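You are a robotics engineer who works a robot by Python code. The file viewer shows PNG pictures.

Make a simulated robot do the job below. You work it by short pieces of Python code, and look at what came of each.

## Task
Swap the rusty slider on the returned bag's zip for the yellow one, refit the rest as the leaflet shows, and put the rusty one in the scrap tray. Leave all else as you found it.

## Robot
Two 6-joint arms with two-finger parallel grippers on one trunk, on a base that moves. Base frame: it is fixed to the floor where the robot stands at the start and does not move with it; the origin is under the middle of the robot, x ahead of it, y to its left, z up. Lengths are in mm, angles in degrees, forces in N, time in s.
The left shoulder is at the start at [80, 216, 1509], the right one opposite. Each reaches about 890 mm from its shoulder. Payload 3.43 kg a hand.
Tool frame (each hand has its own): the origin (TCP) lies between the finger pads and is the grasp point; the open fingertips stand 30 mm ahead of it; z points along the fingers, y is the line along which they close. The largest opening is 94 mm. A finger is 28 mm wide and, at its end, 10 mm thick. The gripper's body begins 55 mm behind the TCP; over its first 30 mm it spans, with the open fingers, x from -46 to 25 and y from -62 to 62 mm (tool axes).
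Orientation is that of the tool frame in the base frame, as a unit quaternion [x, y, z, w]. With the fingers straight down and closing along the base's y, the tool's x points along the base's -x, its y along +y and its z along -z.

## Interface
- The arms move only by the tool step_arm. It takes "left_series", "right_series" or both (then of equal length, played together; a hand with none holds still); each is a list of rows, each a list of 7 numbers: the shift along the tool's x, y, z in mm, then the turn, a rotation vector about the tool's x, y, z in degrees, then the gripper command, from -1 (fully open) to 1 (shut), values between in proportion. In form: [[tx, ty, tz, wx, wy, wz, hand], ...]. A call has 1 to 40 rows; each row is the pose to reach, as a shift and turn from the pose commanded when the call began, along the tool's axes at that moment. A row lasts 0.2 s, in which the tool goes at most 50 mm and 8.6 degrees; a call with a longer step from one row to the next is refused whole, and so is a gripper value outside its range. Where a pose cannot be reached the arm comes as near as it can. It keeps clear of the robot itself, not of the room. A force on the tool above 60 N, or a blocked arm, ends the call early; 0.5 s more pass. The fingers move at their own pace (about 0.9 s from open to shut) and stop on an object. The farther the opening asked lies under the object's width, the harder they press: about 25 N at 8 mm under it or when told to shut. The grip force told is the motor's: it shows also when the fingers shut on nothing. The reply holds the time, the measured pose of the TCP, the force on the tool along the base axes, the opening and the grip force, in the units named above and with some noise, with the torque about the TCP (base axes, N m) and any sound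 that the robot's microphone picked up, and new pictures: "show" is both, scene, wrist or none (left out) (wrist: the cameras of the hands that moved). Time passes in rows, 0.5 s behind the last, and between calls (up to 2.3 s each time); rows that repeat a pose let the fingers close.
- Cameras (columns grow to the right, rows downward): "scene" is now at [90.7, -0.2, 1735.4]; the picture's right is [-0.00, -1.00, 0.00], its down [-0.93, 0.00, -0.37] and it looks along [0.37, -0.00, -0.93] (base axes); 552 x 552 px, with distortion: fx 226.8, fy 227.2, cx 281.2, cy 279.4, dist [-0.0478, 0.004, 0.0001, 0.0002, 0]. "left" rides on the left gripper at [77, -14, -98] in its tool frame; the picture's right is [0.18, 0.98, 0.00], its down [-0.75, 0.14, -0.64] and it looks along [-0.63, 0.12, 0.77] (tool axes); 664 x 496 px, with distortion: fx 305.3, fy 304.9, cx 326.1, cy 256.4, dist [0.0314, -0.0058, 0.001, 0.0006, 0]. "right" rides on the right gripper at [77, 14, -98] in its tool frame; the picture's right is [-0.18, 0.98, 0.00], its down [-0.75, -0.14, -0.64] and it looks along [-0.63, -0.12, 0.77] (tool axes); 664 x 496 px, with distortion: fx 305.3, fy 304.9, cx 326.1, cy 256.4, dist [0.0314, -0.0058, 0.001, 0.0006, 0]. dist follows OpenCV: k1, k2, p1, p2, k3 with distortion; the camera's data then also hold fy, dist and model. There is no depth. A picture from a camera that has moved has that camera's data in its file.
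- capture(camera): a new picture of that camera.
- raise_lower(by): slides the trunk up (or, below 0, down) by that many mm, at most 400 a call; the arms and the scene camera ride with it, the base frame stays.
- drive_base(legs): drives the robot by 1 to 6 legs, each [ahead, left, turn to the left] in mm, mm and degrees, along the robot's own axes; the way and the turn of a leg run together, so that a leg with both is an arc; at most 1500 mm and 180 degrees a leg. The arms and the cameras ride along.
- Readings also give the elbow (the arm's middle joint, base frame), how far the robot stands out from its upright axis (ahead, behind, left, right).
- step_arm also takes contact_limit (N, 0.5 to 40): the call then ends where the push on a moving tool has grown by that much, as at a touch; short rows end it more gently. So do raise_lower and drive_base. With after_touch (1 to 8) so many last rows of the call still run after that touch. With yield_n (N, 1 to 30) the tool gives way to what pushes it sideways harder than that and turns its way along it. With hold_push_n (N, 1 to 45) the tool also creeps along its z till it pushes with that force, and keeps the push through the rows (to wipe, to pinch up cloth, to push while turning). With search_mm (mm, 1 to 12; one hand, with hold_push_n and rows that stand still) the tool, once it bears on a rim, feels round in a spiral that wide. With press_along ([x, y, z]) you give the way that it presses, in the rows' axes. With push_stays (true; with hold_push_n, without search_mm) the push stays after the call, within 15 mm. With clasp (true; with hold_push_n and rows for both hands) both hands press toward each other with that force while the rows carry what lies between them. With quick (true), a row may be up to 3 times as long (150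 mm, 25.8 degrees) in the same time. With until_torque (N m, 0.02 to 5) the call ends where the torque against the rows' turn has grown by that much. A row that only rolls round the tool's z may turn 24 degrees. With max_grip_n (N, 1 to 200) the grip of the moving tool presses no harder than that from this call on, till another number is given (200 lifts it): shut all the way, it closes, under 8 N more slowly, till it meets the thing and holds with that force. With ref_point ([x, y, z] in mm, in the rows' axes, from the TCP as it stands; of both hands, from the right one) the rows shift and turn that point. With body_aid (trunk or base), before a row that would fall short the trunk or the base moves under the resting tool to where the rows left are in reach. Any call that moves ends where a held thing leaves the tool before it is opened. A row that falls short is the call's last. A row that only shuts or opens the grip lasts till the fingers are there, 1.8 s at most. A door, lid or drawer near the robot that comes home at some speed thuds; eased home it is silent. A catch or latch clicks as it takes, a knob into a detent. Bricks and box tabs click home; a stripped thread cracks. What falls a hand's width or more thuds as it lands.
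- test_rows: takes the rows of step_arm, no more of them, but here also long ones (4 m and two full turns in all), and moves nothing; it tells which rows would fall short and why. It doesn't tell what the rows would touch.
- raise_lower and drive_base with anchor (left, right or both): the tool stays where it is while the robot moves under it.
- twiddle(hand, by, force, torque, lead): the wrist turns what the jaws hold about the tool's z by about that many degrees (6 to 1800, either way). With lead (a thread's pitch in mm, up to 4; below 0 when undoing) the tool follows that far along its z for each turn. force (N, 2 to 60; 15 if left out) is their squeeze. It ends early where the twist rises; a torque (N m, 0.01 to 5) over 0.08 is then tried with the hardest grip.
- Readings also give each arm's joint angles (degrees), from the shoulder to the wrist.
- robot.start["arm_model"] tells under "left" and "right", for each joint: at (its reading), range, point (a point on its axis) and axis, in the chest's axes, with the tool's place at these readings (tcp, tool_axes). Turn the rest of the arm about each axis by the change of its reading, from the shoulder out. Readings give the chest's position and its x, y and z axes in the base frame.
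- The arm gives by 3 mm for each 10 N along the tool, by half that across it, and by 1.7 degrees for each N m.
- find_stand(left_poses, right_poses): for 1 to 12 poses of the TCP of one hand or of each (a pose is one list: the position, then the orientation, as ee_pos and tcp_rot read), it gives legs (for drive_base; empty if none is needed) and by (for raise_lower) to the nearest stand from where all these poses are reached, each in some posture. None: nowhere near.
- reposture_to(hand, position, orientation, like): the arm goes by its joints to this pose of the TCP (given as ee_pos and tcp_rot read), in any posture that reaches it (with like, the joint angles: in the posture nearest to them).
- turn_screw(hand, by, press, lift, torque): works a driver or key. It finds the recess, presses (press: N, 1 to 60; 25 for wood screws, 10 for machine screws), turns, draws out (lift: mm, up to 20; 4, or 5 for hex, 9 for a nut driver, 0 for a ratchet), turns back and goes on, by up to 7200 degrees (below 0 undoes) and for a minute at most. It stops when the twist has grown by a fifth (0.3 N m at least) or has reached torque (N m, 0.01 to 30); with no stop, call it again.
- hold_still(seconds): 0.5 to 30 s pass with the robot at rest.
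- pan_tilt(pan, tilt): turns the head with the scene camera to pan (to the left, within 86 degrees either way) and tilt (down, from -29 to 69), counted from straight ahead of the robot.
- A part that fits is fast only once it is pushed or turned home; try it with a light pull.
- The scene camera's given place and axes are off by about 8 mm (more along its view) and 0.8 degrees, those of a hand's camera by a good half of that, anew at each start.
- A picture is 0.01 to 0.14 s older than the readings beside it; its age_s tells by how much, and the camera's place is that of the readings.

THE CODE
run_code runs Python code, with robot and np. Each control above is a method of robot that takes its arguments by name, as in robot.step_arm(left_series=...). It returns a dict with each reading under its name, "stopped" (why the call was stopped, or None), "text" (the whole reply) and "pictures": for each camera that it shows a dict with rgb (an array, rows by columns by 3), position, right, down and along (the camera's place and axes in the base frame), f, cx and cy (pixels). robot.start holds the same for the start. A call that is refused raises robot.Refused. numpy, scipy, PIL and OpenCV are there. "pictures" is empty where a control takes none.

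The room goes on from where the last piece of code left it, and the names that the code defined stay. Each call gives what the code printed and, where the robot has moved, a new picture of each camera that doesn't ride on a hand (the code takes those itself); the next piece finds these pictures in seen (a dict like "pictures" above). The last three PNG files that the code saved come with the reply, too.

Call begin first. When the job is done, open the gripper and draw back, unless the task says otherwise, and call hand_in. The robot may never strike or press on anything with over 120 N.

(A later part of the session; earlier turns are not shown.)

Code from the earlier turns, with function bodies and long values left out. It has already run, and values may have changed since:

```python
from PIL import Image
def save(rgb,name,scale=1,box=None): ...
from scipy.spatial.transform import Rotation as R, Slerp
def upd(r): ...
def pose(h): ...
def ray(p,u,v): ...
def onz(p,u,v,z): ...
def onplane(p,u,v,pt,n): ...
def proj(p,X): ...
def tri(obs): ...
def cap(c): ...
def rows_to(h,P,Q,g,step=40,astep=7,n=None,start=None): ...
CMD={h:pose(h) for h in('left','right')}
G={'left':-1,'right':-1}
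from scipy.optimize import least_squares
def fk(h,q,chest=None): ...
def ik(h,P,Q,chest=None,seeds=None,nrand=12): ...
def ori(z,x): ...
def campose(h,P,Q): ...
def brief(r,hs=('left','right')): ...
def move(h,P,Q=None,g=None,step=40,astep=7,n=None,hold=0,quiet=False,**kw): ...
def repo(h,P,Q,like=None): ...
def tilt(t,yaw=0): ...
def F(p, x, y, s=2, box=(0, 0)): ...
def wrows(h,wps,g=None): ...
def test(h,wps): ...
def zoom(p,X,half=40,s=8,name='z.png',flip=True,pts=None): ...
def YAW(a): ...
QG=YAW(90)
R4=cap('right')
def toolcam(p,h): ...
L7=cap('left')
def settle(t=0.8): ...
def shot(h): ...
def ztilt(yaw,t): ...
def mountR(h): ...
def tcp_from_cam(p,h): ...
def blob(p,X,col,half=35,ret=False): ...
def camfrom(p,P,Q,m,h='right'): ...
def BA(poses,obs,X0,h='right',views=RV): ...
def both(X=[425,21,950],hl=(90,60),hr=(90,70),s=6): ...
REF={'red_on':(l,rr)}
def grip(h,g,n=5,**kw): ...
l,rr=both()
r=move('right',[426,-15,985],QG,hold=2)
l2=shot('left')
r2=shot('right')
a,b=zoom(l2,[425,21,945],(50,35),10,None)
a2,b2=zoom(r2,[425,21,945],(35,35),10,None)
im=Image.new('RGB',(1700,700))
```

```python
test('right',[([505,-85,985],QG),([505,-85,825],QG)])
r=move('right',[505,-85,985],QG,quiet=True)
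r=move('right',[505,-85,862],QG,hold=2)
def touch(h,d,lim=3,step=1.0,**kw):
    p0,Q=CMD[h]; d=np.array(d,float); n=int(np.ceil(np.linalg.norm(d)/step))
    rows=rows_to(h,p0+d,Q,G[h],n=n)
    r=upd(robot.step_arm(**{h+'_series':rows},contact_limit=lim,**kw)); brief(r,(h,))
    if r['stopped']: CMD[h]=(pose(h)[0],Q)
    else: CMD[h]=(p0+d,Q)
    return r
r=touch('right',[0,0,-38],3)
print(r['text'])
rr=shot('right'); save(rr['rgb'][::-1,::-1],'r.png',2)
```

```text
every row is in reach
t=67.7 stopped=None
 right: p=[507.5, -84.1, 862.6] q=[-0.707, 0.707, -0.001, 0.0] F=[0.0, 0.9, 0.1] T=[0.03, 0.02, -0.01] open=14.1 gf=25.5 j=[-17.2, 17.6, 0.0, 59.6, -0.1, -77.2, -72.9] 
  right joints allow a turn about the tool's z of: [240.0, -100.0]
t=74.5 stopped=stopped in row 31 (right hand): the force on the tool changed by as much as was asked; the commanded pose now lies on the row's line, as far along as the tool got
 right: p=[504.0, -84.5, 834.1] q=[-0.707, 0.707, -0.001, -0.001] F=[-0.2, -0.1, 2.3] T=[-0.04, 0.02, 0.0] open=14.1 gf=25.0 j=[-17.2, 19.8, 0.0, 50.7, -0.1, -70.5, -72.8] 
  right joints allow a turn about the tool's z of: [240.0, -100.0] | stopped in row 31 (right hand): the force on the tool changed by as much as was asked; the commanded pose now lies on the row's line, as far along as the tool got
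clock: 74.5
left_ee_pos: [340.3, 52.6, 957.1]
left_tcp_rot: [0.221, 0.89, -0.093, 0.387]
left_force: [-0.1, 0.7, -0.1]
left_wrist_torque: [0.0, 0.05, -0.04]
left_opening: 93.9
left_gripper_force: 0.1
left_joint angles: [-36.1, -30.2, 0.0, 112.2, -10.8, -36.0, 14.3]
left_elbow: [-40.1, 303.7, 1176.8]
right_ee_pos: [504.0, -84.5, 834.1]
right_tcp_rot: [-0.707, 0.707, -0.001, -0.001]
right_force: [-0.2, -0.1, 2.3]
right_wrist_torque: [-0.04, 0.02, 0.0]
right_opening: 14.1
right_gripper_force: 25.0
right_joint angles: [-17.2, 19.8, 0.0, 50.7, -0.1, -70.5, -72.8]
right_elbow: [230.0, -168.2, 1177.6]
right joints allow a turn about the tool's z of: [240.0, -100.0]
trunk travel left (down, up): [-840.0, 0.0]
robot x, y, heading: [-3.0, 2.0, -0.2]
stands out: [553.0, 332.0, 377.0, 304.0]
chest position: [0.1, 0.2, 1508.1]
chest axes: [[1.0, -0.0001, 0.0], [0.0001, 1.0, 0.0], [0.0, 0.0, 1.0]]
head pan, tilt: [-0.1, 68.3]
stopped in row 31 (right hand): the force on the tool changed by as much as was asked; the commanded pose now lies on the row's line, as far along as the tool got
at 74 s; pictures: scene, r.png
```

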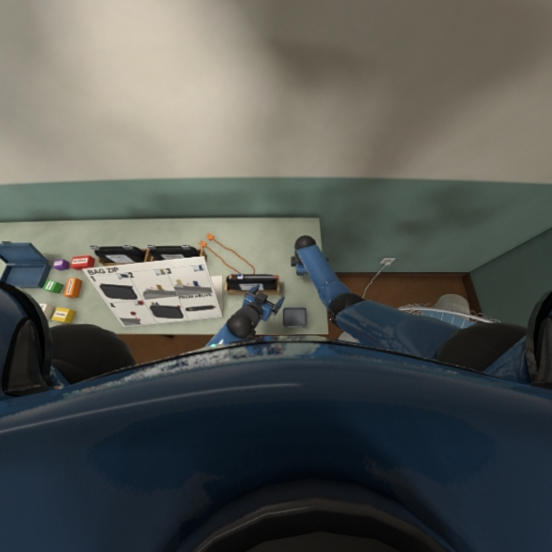

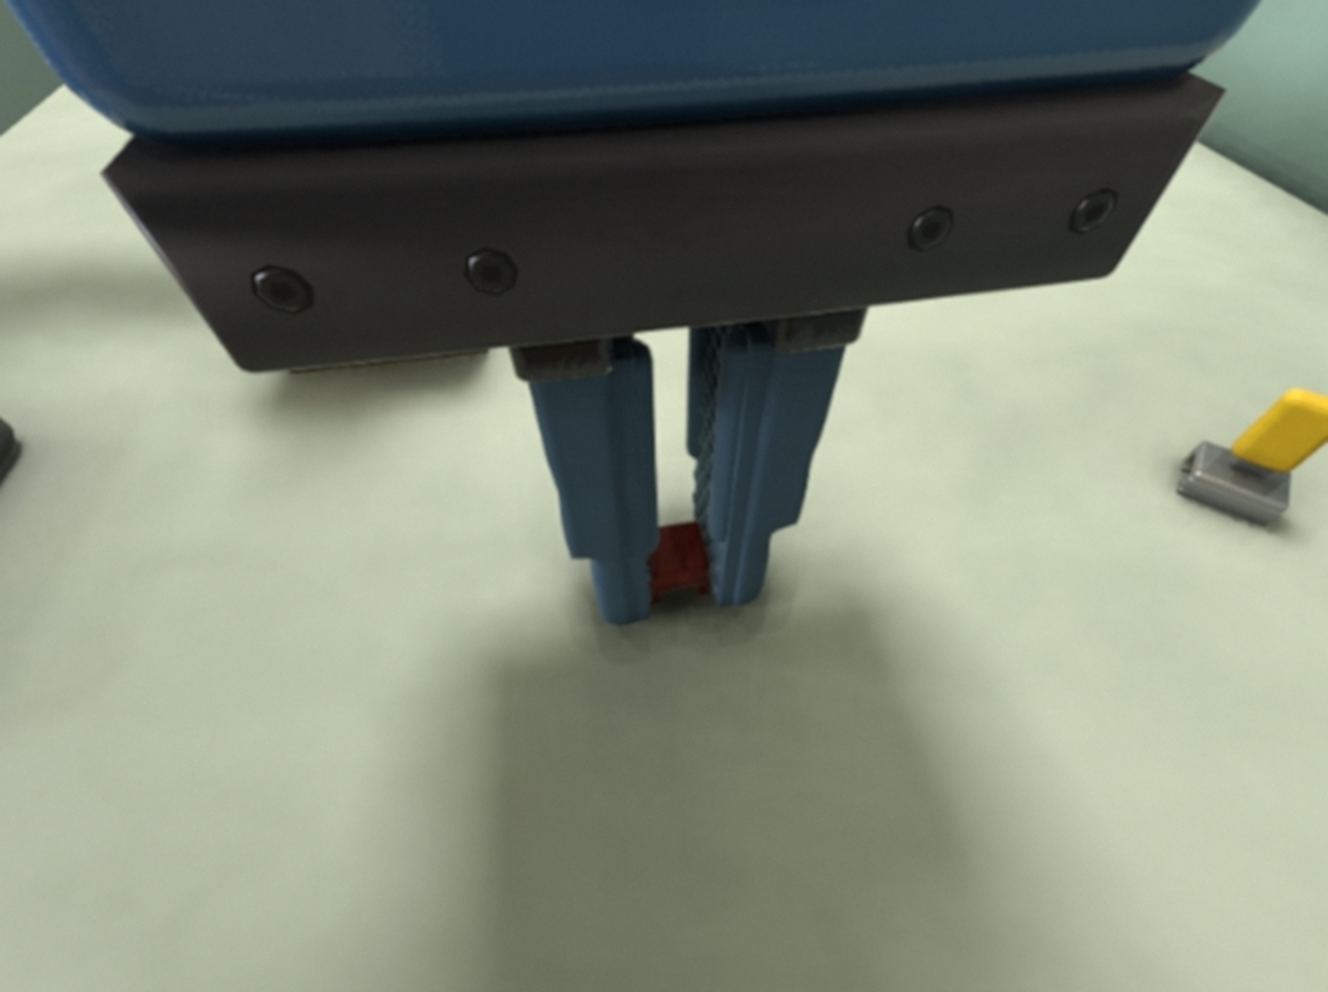

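```python
RO=np.array([-0.3,0.2,1.7])
CMD['right']=(np.array([505,-85,832.4]),QG); RED_T=CMD['right'][0].copy()
REF['red_table_grip']=rr
def touch(h,d,lim=3,step=1.0,**kw):
    p0,Q=CMD[h]; d=np.array(d,float); n=int(np.ceil(np.linalg.norm(d)/step))
    rows=rows_to(h,p0+d,Q,G[h],n=n)
    r=upd(robot.step_arm(**{h+'_series':rows},contact_limit=lim,**kw)); brief(r,(h,))
    if r['stopped']:
        u=d/np.linalg.norm(d); CMD[h]=(p0+u*((pose(h)[0]-RO-p0)@u),Q)
    else: CMD[h]=(p0+d,Q)
    print('CMD',CMD[h][0]); return r
r=grip('right',0.35,4)
rr=shot('right'); REF['red_table_open']=rr
r=move('right',[505,-85,880],QG,step=15,quiet=True)
r2=shot('right'); 
a,b=zoom(rr,[505,-85,806],(60,50),6,None); a2,b2=zoom(r2,[505,-85,806],(60,50),6,None)
im=Image.new('RGB',(1440,600)); im.paste(a,(0,0)); im.paste(a2,(720,0)); im.save('z.png')
r=move('right',[505,-85,1010],QG,quiet=True)
for P,Q in [([300,130,985],tilt(45,0)),([310,150,975],tilt(45,0)),([320,140,975],tilt(40,0)),([300,100,975],tilt(45,-10))]:
    print(campose('left',P,Q)); test('left',[(P,Q)])
print(ik('right',np.array([425,185,980]),QG,nrand=0))
```

```text
t=75.8 stopped=None
 right: p=[504.2, -84.5, 833.8] q=[0.708, -0.707, 0.001, 0.001] F=[0.0, 0.5, -0.2] T=[0.01, -0.04, 0.01] open=30.2 gf=0.0 j=[-17.2, 19.8, 0.0, 50.6, -0.1, -70.4, -72.8] 
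  right joints allow a turn about the tool's z of: [240.0, -100.0]
(array([176.26, 116.  , 999.85]), array([ 0.99,  0.12, -0.1 ]))
every row is in reach
(array([186.26, 136.  , 989.85]), array([ 0.99,  0.12, -0.1 ]))
every row is in reach
(array([ 198.02,  126.  , 1000.58]), array([ 0.98,  0.12, -0.18]))
every row is in reach
(array([175.71, 107.7 , 989.85]), array([ 1.  , -0.05, -0.1 ]))
every row is in reach
[array([-49.21,  29.41,   0.  ,  62.59,   0.02, -92.02, -40.79])]
at 78 s; pictures: scene, z.png
```

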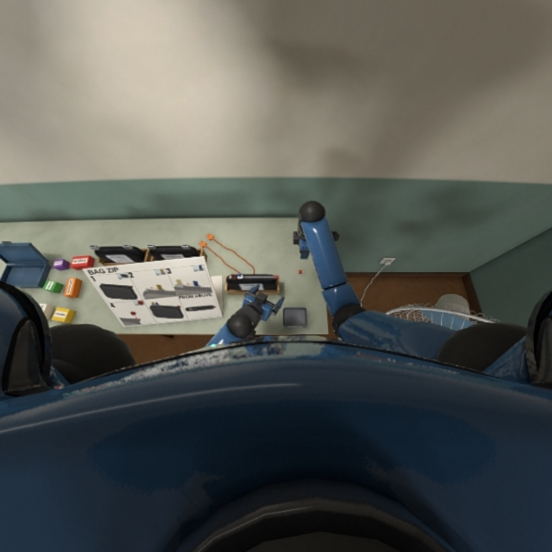

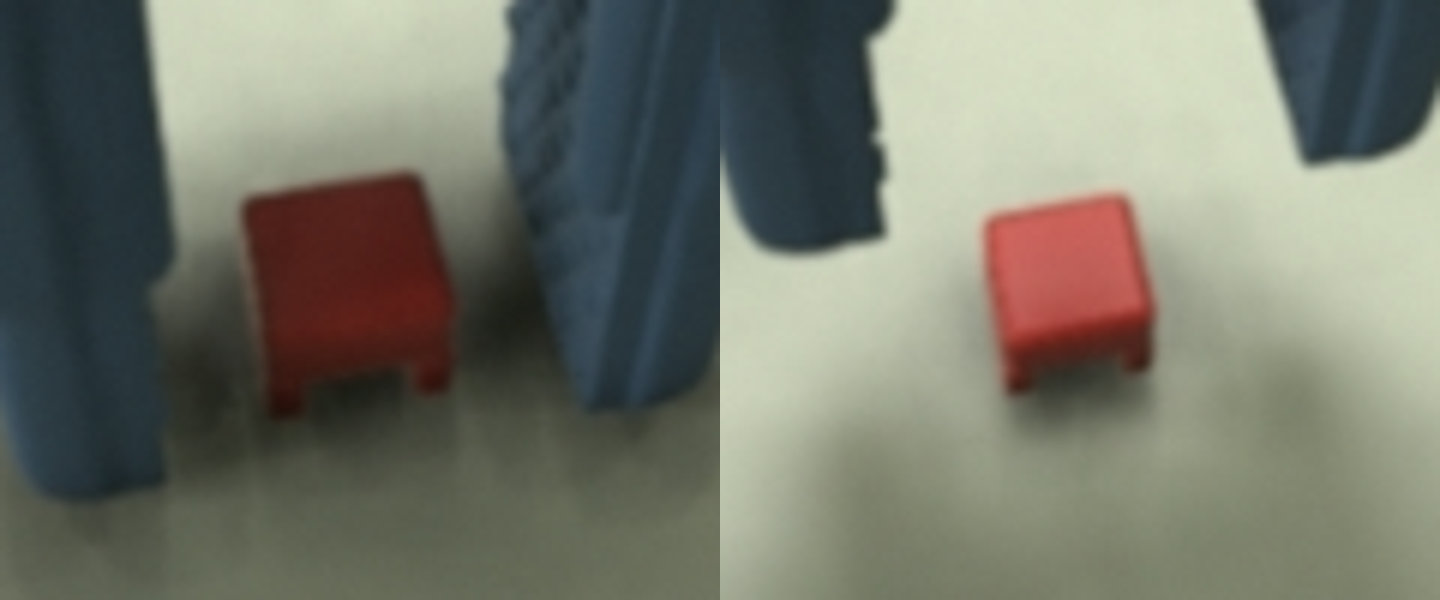

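```python
LO1=([325,140,962],tilt(45,0))
test('left',[([325,100,960],tilt(46,-15)),LO1])
r=move('left',[325,100,960],tilt(46,-15),quiet=True)
r=move('left',*LO1)
r=move('right',[425,60,1020],QG,g=0.45,quiet=True)
r=move('right',[425,160,1012],QG,hold=2); settle()
l,rr=both([425,165,962],(100,70),(90,80),6)
```

```text
every row is in reach
t=80.2 stopped=None
 left: p=[324.3, 140.9, 963.3] q=[0.001, 0.924, 0.003, 0.383] F=[-1.0, -0.9, 0.0] T=[0.02, 0.01, 0.02] open=93.9 gf=0.1 j=[-37.6, -36.0, 0.0, 117.1, -35.4, -48.7, 53.6] 
  left joints allow a turn about the tool's z of: [220.0, -120.0]
t=83.1 stopped=None
 right: p=[424.6, 160.3, 1013.3] q=[-0.707, 0.707, -0.001, -0.001] F=[-0.5, -0.4, -0.2] T=[0.02, -0.01, 0.0] open=26.3 gf=0.1 j=[-47.5, 25.8, 0.0, 74.4, -0.1, -100.2, -42.5] 
  right joints allow a turn about the tool's z of: [210.0, -130.0]
l.png box (223, 157) scale 6
r.png box (247, 217) scale 6
at 84 s; pictures: scene, l.png, r.png
```

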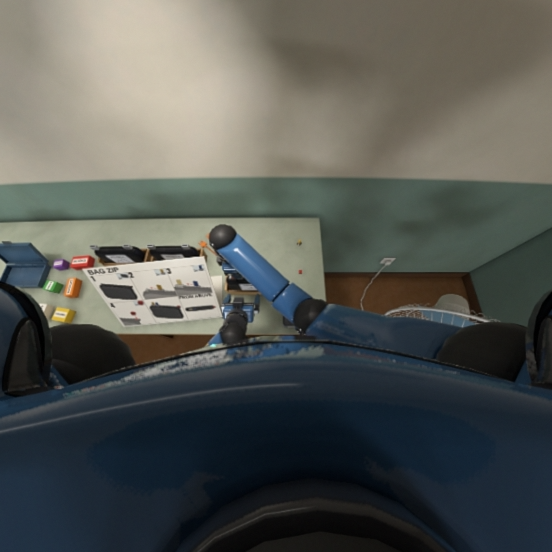

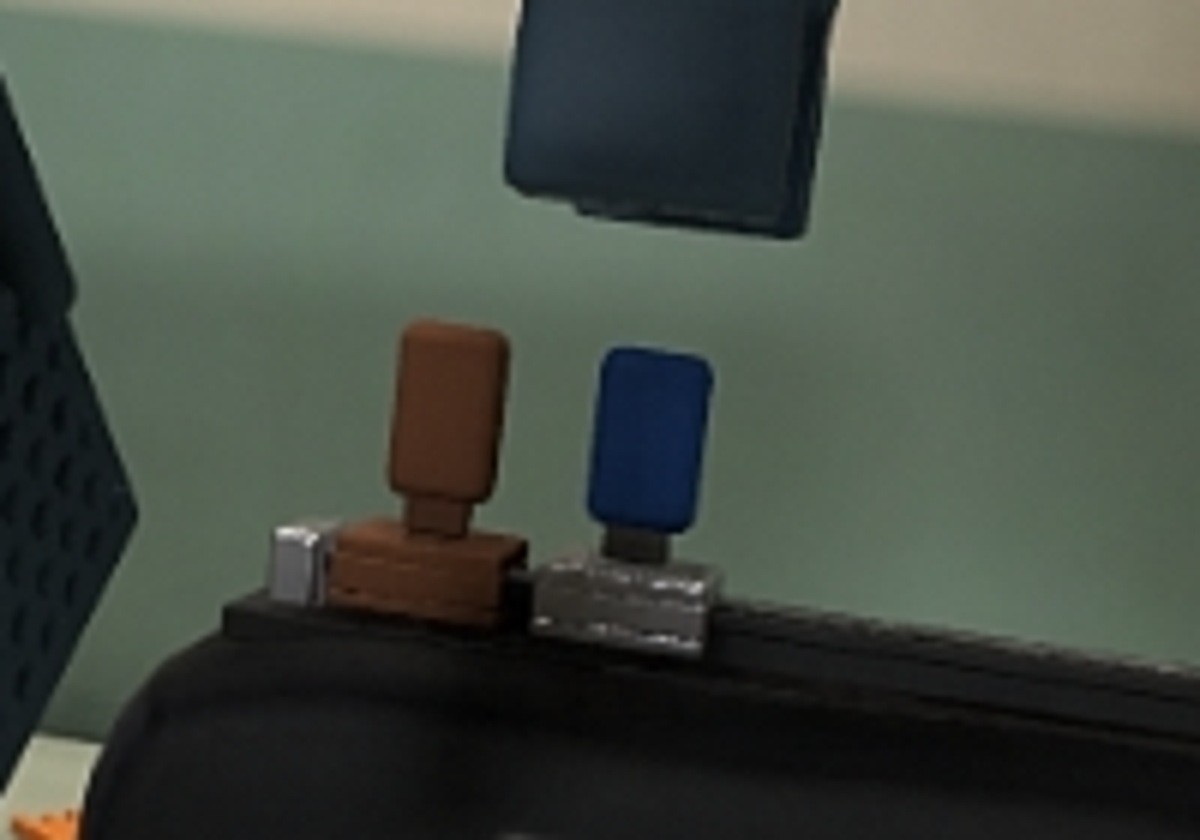

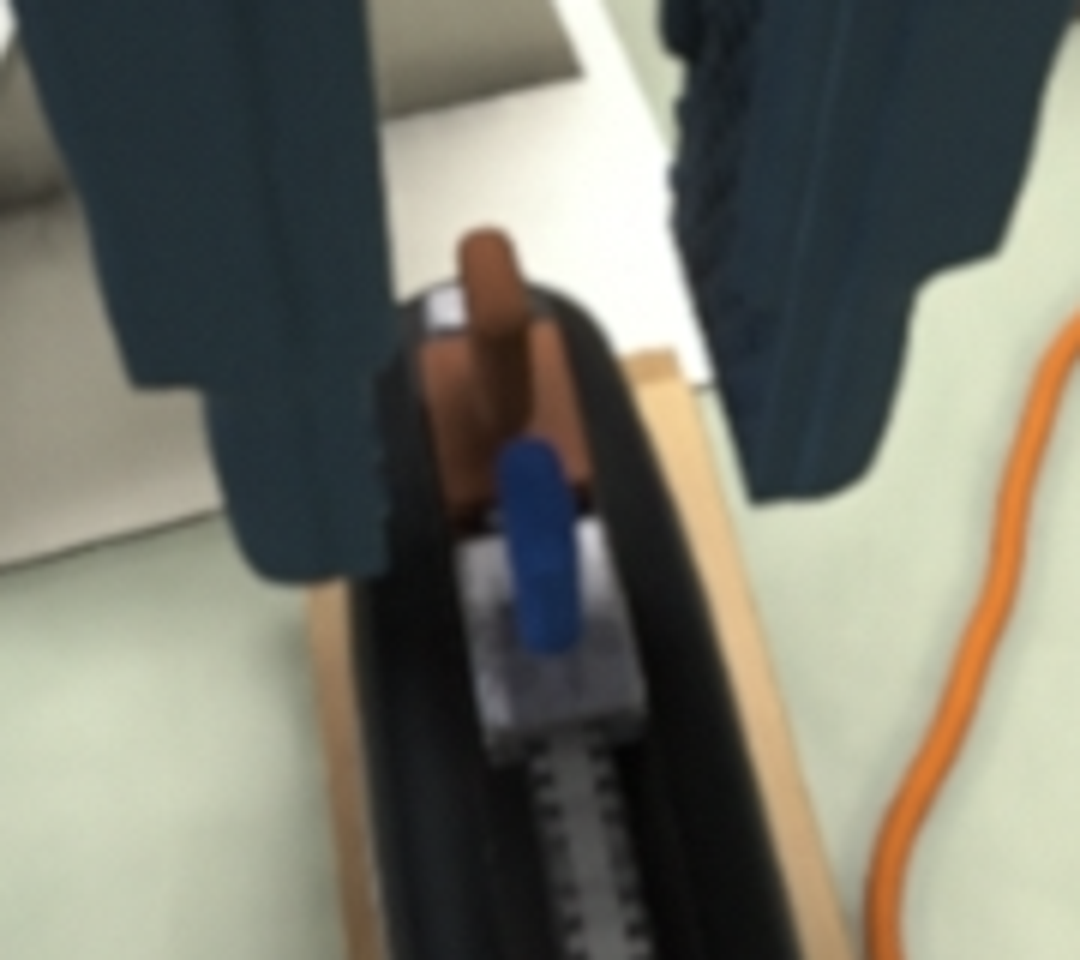

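```python
I0=R.identity()
def fitmount(h,p,pts):
    def f(m):
        c=camfrom(p,np.zeros(3),I0,m[:6],h)
        res=[proj(c,[X[0],X[1]+np.sign(X[1])*m[6],X[2]])[0]-np.array(uv) for X,uv in pts]
        return np.r_[np.ravel(res)/.5,m[:3]/4,m[3:6]/.4,m[6]/.5]
    r=least_squares(f,np.zeros(7)); print(r.x,r.fun[:-7]*.5); return r.x[:6]
uv=lambda x,y,s,b=(0,0):F(None,x,y,s,b)[1:]
pr=[([14,47,30],uv(465,648,2)),([-14,47,30],uv(468,542,2)),([14,-47,30],uv(887,575,2)),([-14,-47,30],uv(844,490,2)),
    ([14,13.15,30],uv(385,572,6,(247,217))),([14,-13.15,30],uv(752,503,6,(247,217))),([14,16.4,30],uv(335,640,6,(248,207))),([14,-16.4,30],uv(790,557,6,(248,207))),([14,7.05,30],uv(460,640,6,(248,203))),([14,-7.05,30],uv(662,602,6,(248,203)))]
MR=fitmount('right',R4,pr)
pl=[([14,47,30],uv(444,583,2)),([-14,47,30],uv(492,484,2)),([14,-47,30],uv(910,664,2)),([-14,-47,30],uv(904,548,2))]
ML=fitmount('left',L7,pl)
TC=camfrom(R4,np.zeros(3),I0,MR)
def tz(x,y,s,b,z): return onplane(*F(TC,x,y,s,b),[0,0,z],[0,0,1])
# slider body top at z~944 -> tool z 68 ; tab top tool z 46
print('body corners',tz(457,545,6,(247,217),68),tz(600,517,6,(247,217),68),tz(487,735,6,(247,217),68),tz(645,705,6,(247,217),68))
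print('rail',tz(600,950,6,(247,217),71),tz(572,760,6,(247,217),71))
print('rust corners',tz(418,345,6,(247,217),68),tz(555,320,6,(247,217),68))
```

```text
[ 0.75 -0.31  4.15 -0.09 -0.3  -0.19  0.81] [ 0.38 -0.89 -0.38 -0.28  0.38 -1.75  0.52  1.57  0.02  0.79 -0.11 -0.36  0.03  0.88  0.27 -0.2  -0.13  0.44 -0.96 -0.07]
[-6.34  1.87 12.7   0.13 -0.06 -0.09  1.54] [ 0.12 -0.09 -0.51  0.03 -0.19 -0.49  0.57  0.62]
body corners [-6.61  6.86 68.  ] [-7.03 -7.39 68.  ] [12.51  7.05 68.  ] [12.38 -7.59 68.  ]
rail [31.49  0.47 71.  ] [15.01 -0.32 71.  ]
rust corners [-30.26   7.39  68.  ] [-30.74  -7.38  68.  ]
at 84 s; pictures: none, as the robot has not moved
```

```python
r=move('right',[425.6,159.5,977],QG,g=0.6,contact_limit=4,hold=2); settle()
l,rr=both([425,165,955],(100,70),(90,80),6); REF['blue_open']=(l,rr)
```

```text
t=85.9 stopped=None
 right: p=[425.3, 160.0, 977.6] q=[-0.707, 0.707, -0.001, -0.001] F=[-0.9, 0.5, 0.2] T=[-0.01, 0.01, -0.01] open=19.4 gf=0.0 j=[-47.4, 25.9, 0.0, 67.9, 0.0, -93.9, -42.6] 
  right joints allow a turn about the tool's z of: [210.0, -130.0]
l.png box (222, 166) scale 6
r.png box (246, 189) scale 6
at 87 s; pictures: scene, l.png, r.png
```

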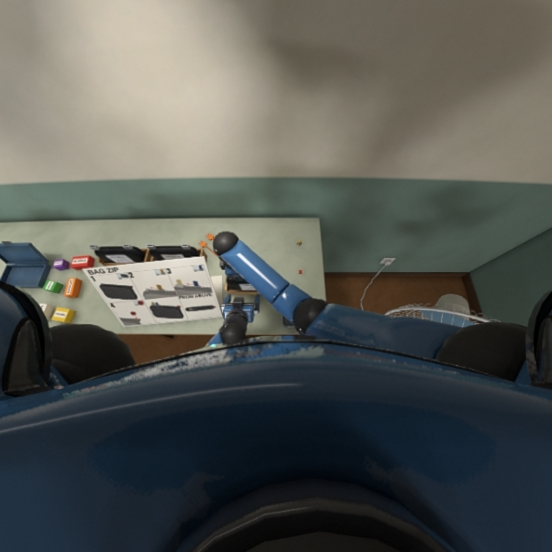

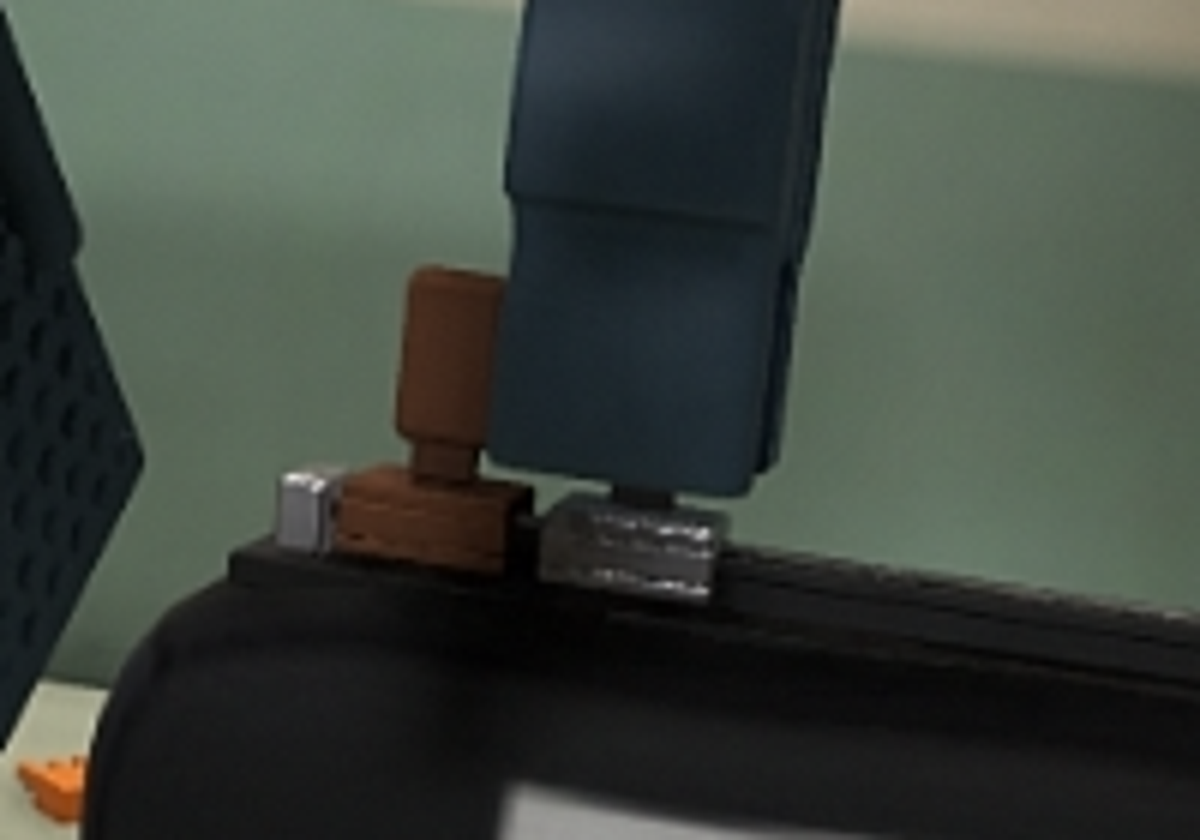

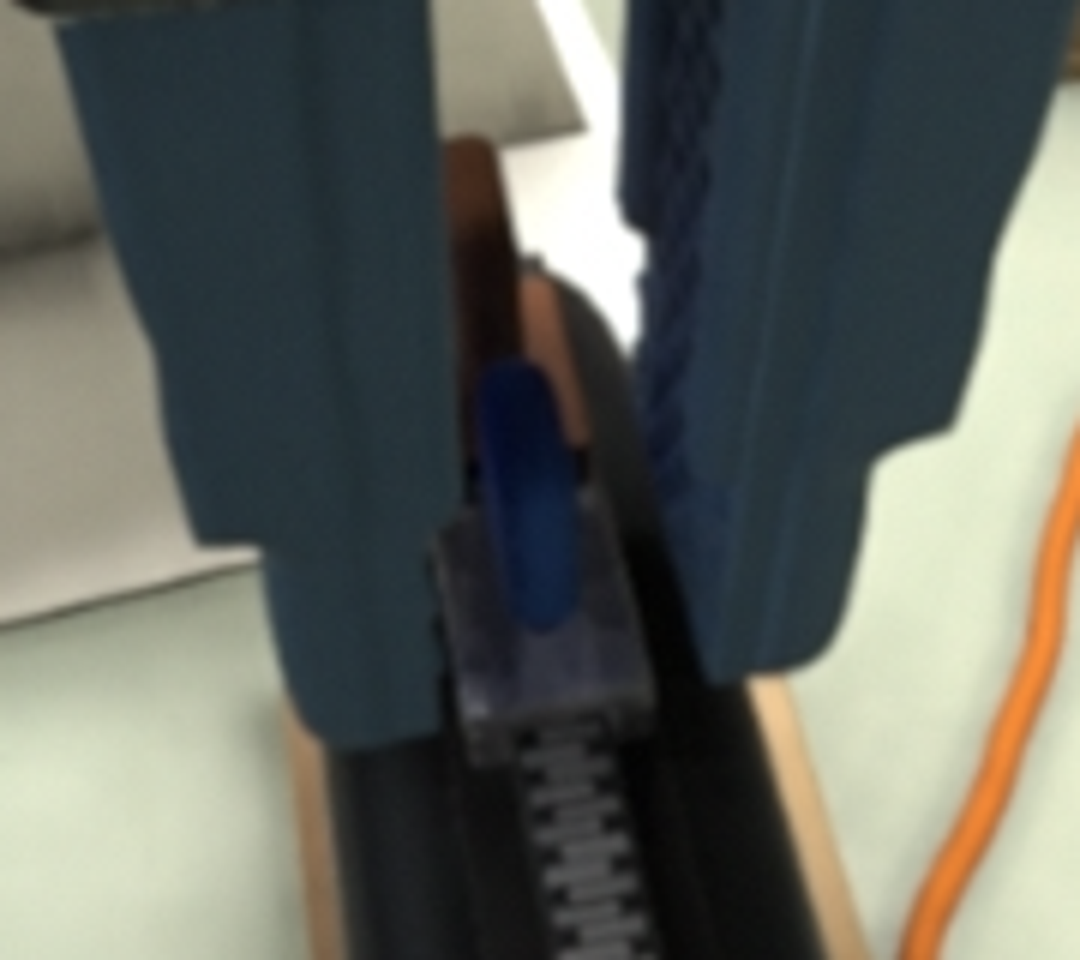

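```python
b=(246,189)
print(tz(465,722,6,b,34),tz(655,690,6,b,34),tz(605,950,6,b,37),tz(570,745,6,b,37))
r=move('right',[425.4,158.5,977.5],QG,quiet=True)
r=grip('right',1,5)
r=settle(1.5); print(r['right_force'],r['right_wrist_torque'],r['right_ee_pos'],r['right_opening'])
l,rr=both([425,165,955],(100,70),(90,80),6); REF['blue_grip']=(l,rr)
```

```text
[11.89  8.26 34.  ] [11.89 -6.6  34.  ] [29.87  0.97 37.  ] [13.76  0.43 37.  ]
t=88.9 stopped=None
 right: p=[426.5, 158.5, 978.3] q=[-0.707, 0.707, -0.001, -0.001] F=[-0.5, 0.0, 0.2] T=[-0.02, 0.0, -0.03] open=4.8 gf=24.7 j=[-47.2, 25.7, 0.0, 68.3, 0.0, -94.1, -42.8] 
  right joints allow a turn about the tool's z of: [210.0, -130.0]
[0.9, -0.5, 0.0] [0.02, 0.0, -0.02] [426.5, 158.5, 978.3] 4.8
l.png box (222, 166) scale 6
r.png box (246, 185) scale 6
at 90 s; pictures: scene, l.png, r.png
```

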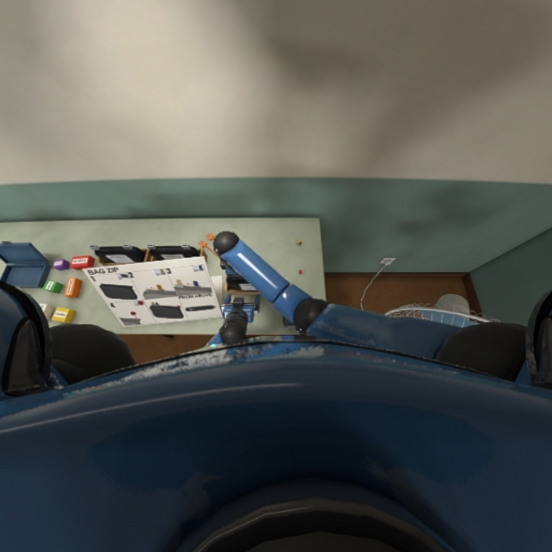

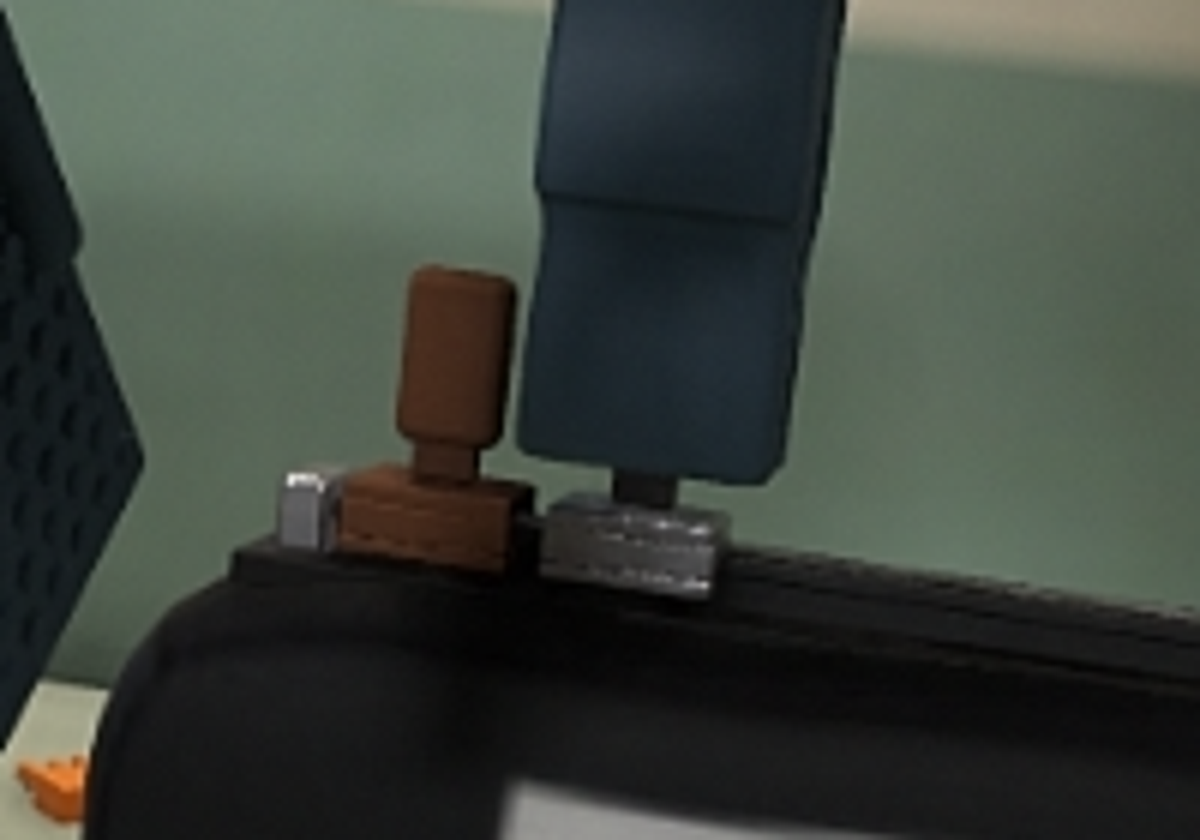

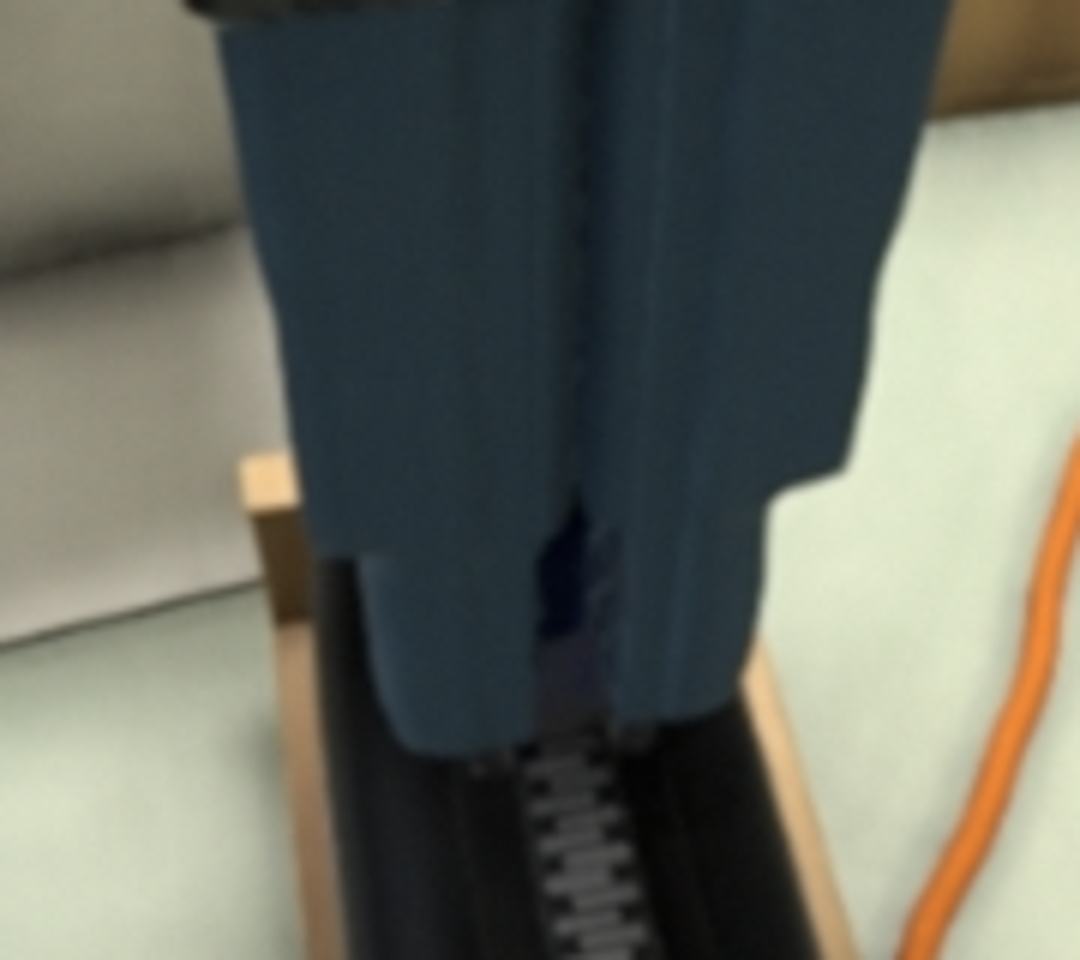

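```python
def railx(y): return 425.4+(158.5-y)*(0.5/135)
def slide(y,z,x=None,lim=8,step=3,hold=3):
    P=np.array([railx(y) if x is None else x,y,z]); d=P-CMD['right'][0]; p0=CMD['right'][0].copy()
    n=max(1,int(np.ceil(np.linalg.norm(d)/step))); rows=rows_to('right',P,CMD['right'][1],G['right'],n=n); rows+=[rows[-1]]*hold
    r=upd(robot.step_arm(right_series=rows,contact_limit=lim))
    if r['stopped']:
        u=d/np.linalg.norm(d); CMD['right']=(p0+u*((pose('right')[0]-RO-p0)@u),CMD['right'][1])
    else: CMD['right']=(P,CMD['right'][1])
    print(CMD['right'][0],'read',r['right_ee_pos'],'F',r['right_force'],'T',r['right_wrist_torque'],r['right_opening'],r['stopped'],[l for l in r['text'].split('\n') if 'heard' in l])
    return r
for y in (150,130,105):
    r=slide(y,977.5)
    if r['stopped'] or np.linalg.norm(r['right_force'])>6: break
l,rr=both([425,CMD['right'][0][1],955],(100,70),(90,80),6)
```

```text
[425.43 150.   977.5 ] read [423.0, 149.7, 978.8] F [-0.2, 1.2, 0.7] T [0.02, 0.0, 0.04] 4.8 None []
[425.51 130.   977.5 ] read [425.6, 130.9, 978.8] F [-0.8, 1.0, 2.7] T [-0.01, -0.01, 0.01] 4.8 None []
[425.6 105.  977.5] read [424.4, 103.5, 979.0] F [-0.1, 0.5, 0.1] T [-0.01, -0.01, 0.0] 4.8 None []
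l.png box (303, 178) scale 6
r.png box (251, 199) scale 6
at 97 s; pictures: scene, l.png, r.png
```

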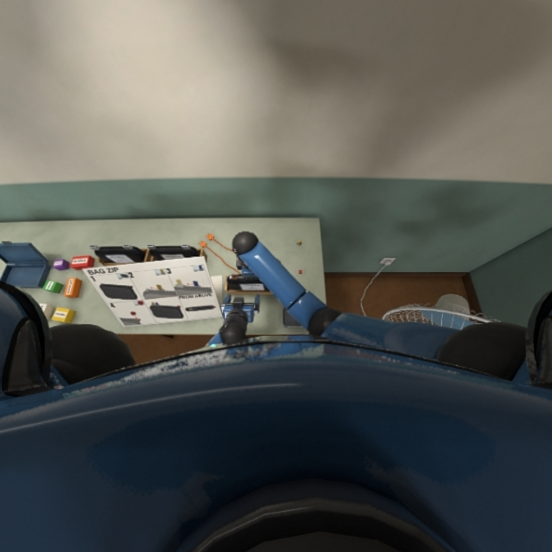

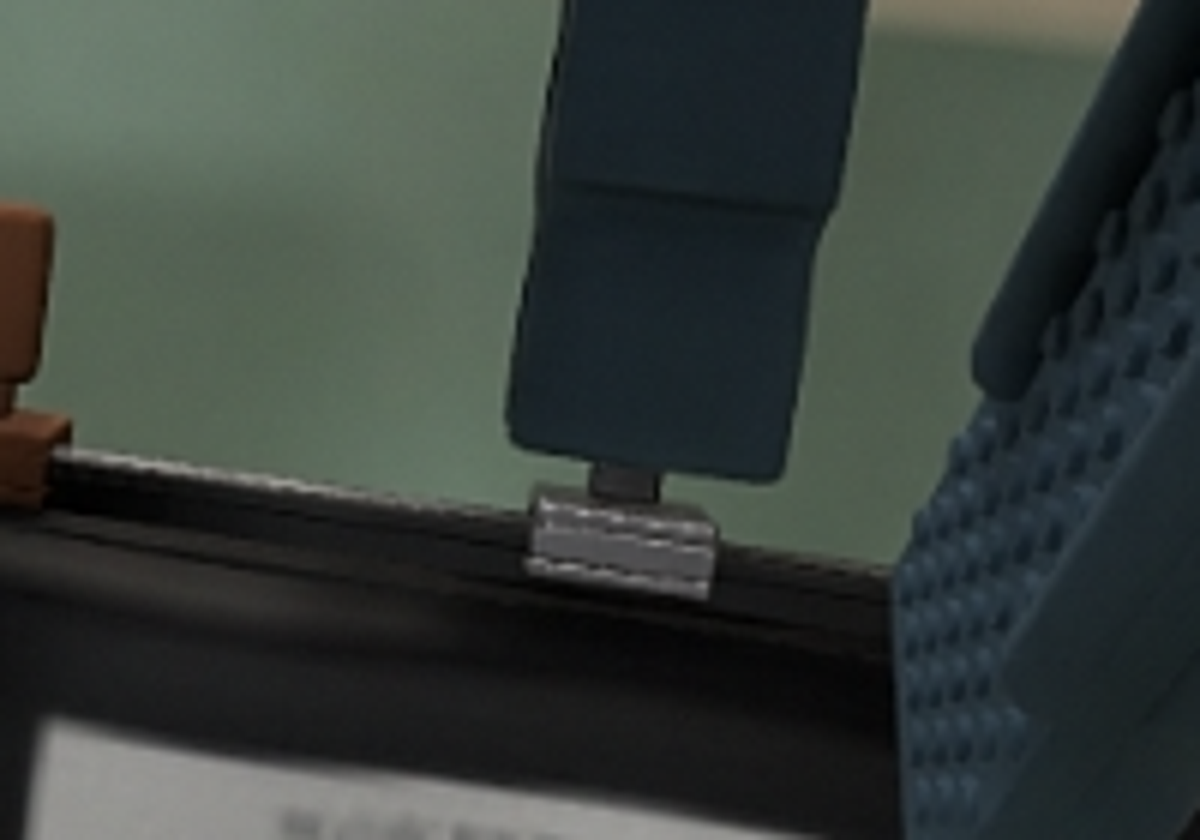

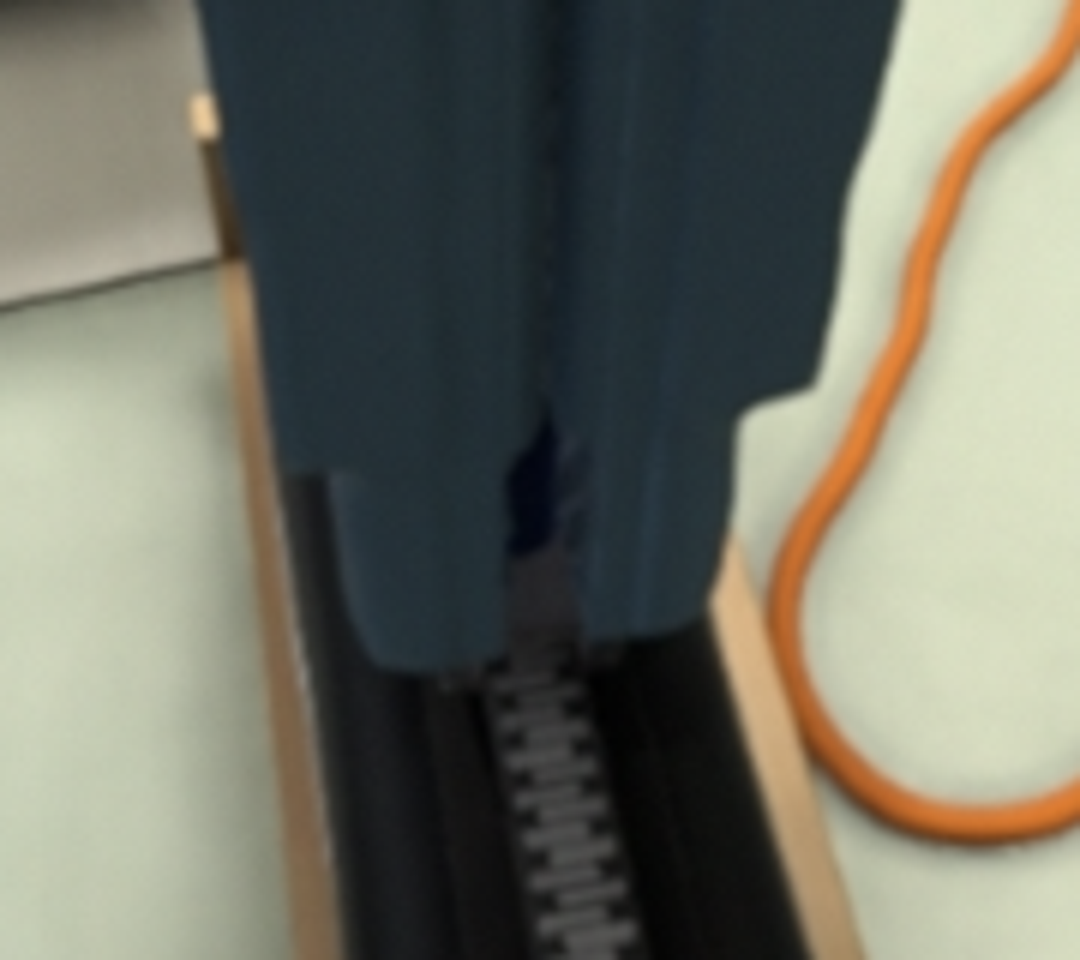

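```python
for y in (75,45):
    r=slide(y,977.5)
    if r['stopped'] or np.linalg.norm(r['right_force'])>6: break
for P,Q in [([345,20,950],tilt(48,-12)),([345,25,950],tilt(48,-18)),([350,15,945],tilt(50,-10))]:
    print(campose('left',P,Q)); test('left',[([330,80,958],tilt(46,-12)),(P,Q)])
```

```text
[425.71  75.   977.5 ] read [426.7, 75.9, 979.4] F [1.1, -0.1, -1.0] T [0.0, -0.05, 0.0] 4.8 None []
[425.82  45.   977.5 ] read [424.8, 46.5, 979.2] F [0.3, -0.2, -0.6] T [0.01, 0.03, -0.03] 4.8 None []
(array([220.46,  32.16, 958.35]), array([ 1.  , -0.09, -0.05]))
every row is in reach
(array([222.41,  50.11, 958.35]), array([ 0.98, -0.19, -0.05]))
every row is in reach
(array([224.89,  22.84, 949.01]), array([ 1.  , -0.05, -0.01]))
every row is in reach
at 103 s; pictures: scene
```

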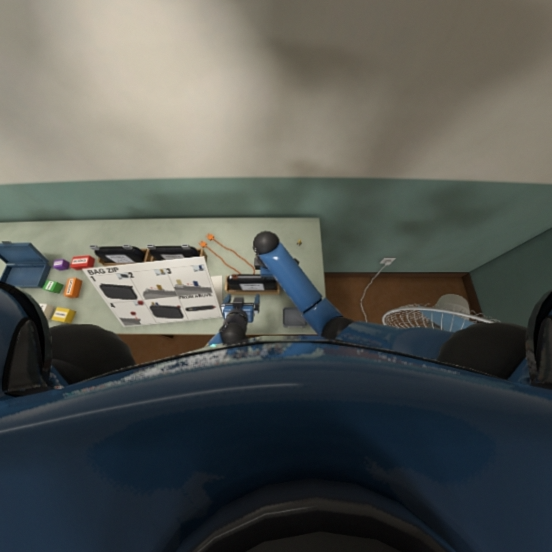

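```python
LO2=([350,15,941],tilt(50,-10))
r=move('left',[330,80,958],tilt(46,-12),quiet=True)
r=move('left',*LO2,step=20)
r=slide(26,977.5); settle()
def endview(name=None,s=9):
    l=shot('left'); r=shot('right')
    if name: REF[name]=(l,r)
    a=Image.fromarray(np.ascontiguousarray(l['rgb'][::-1,::-1])).crop(LB).resize(((LB[2]-LB[0])*s,(LB[3]-LB[1])*s),Image.BICUBIC)
    b=Image.fromarray(np.clip(255*(r['rgb'][::-1,::-1]/255.)**.6,0,255).astype(np.uint8)).crop(RB).resize(((RB[2]-RB[0])*s,(RB[3]-RB[1])*s),Image.BICUBIC)
    im=Image.new('RGB',(a.width+b.width,max(a.height,b.height))); im.paste(a,(0,0)); im.paste(b,(a.width,0)); return im,l,r
l=shot('left'); u,v=proj(l,[425,10,945])[0]; u,v=int(663-u),int(495-v)
LB=(u-55,v-40,u+55,v+40); RB=(305,265,375,345); print(LB)
im,l,rr=endview('blue26'); im.save('z.png'); save(l['rgb'][::-1,::-1],'l.png',1.5)
```

```text
t=104.9 stopped=None
 left: p=[348.8, 16.0, 940.9] q=[0.08, 0.903, -0.032, 0.422] F=[0.5, -0.2, -0.3] T=[0.0, 0.01, 0.02] open=93.9 gf=0.1 j=[-56.7, -21.7, 0.0, 102.9, -45.4, -52.4, 66.0] 
  left joints allow a turn about the tool's z of: [230.0, -100.0]
[425.89  26.   977.5 ] read [426.3, 26.1, 979.4] F [0.3, 0.3, -1.3] T [-0.02, 0.01, 0.02] 4.8 None []
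(286, 195, 396, 275)
at 108 s; pictures: scene, z.png, l.png
```

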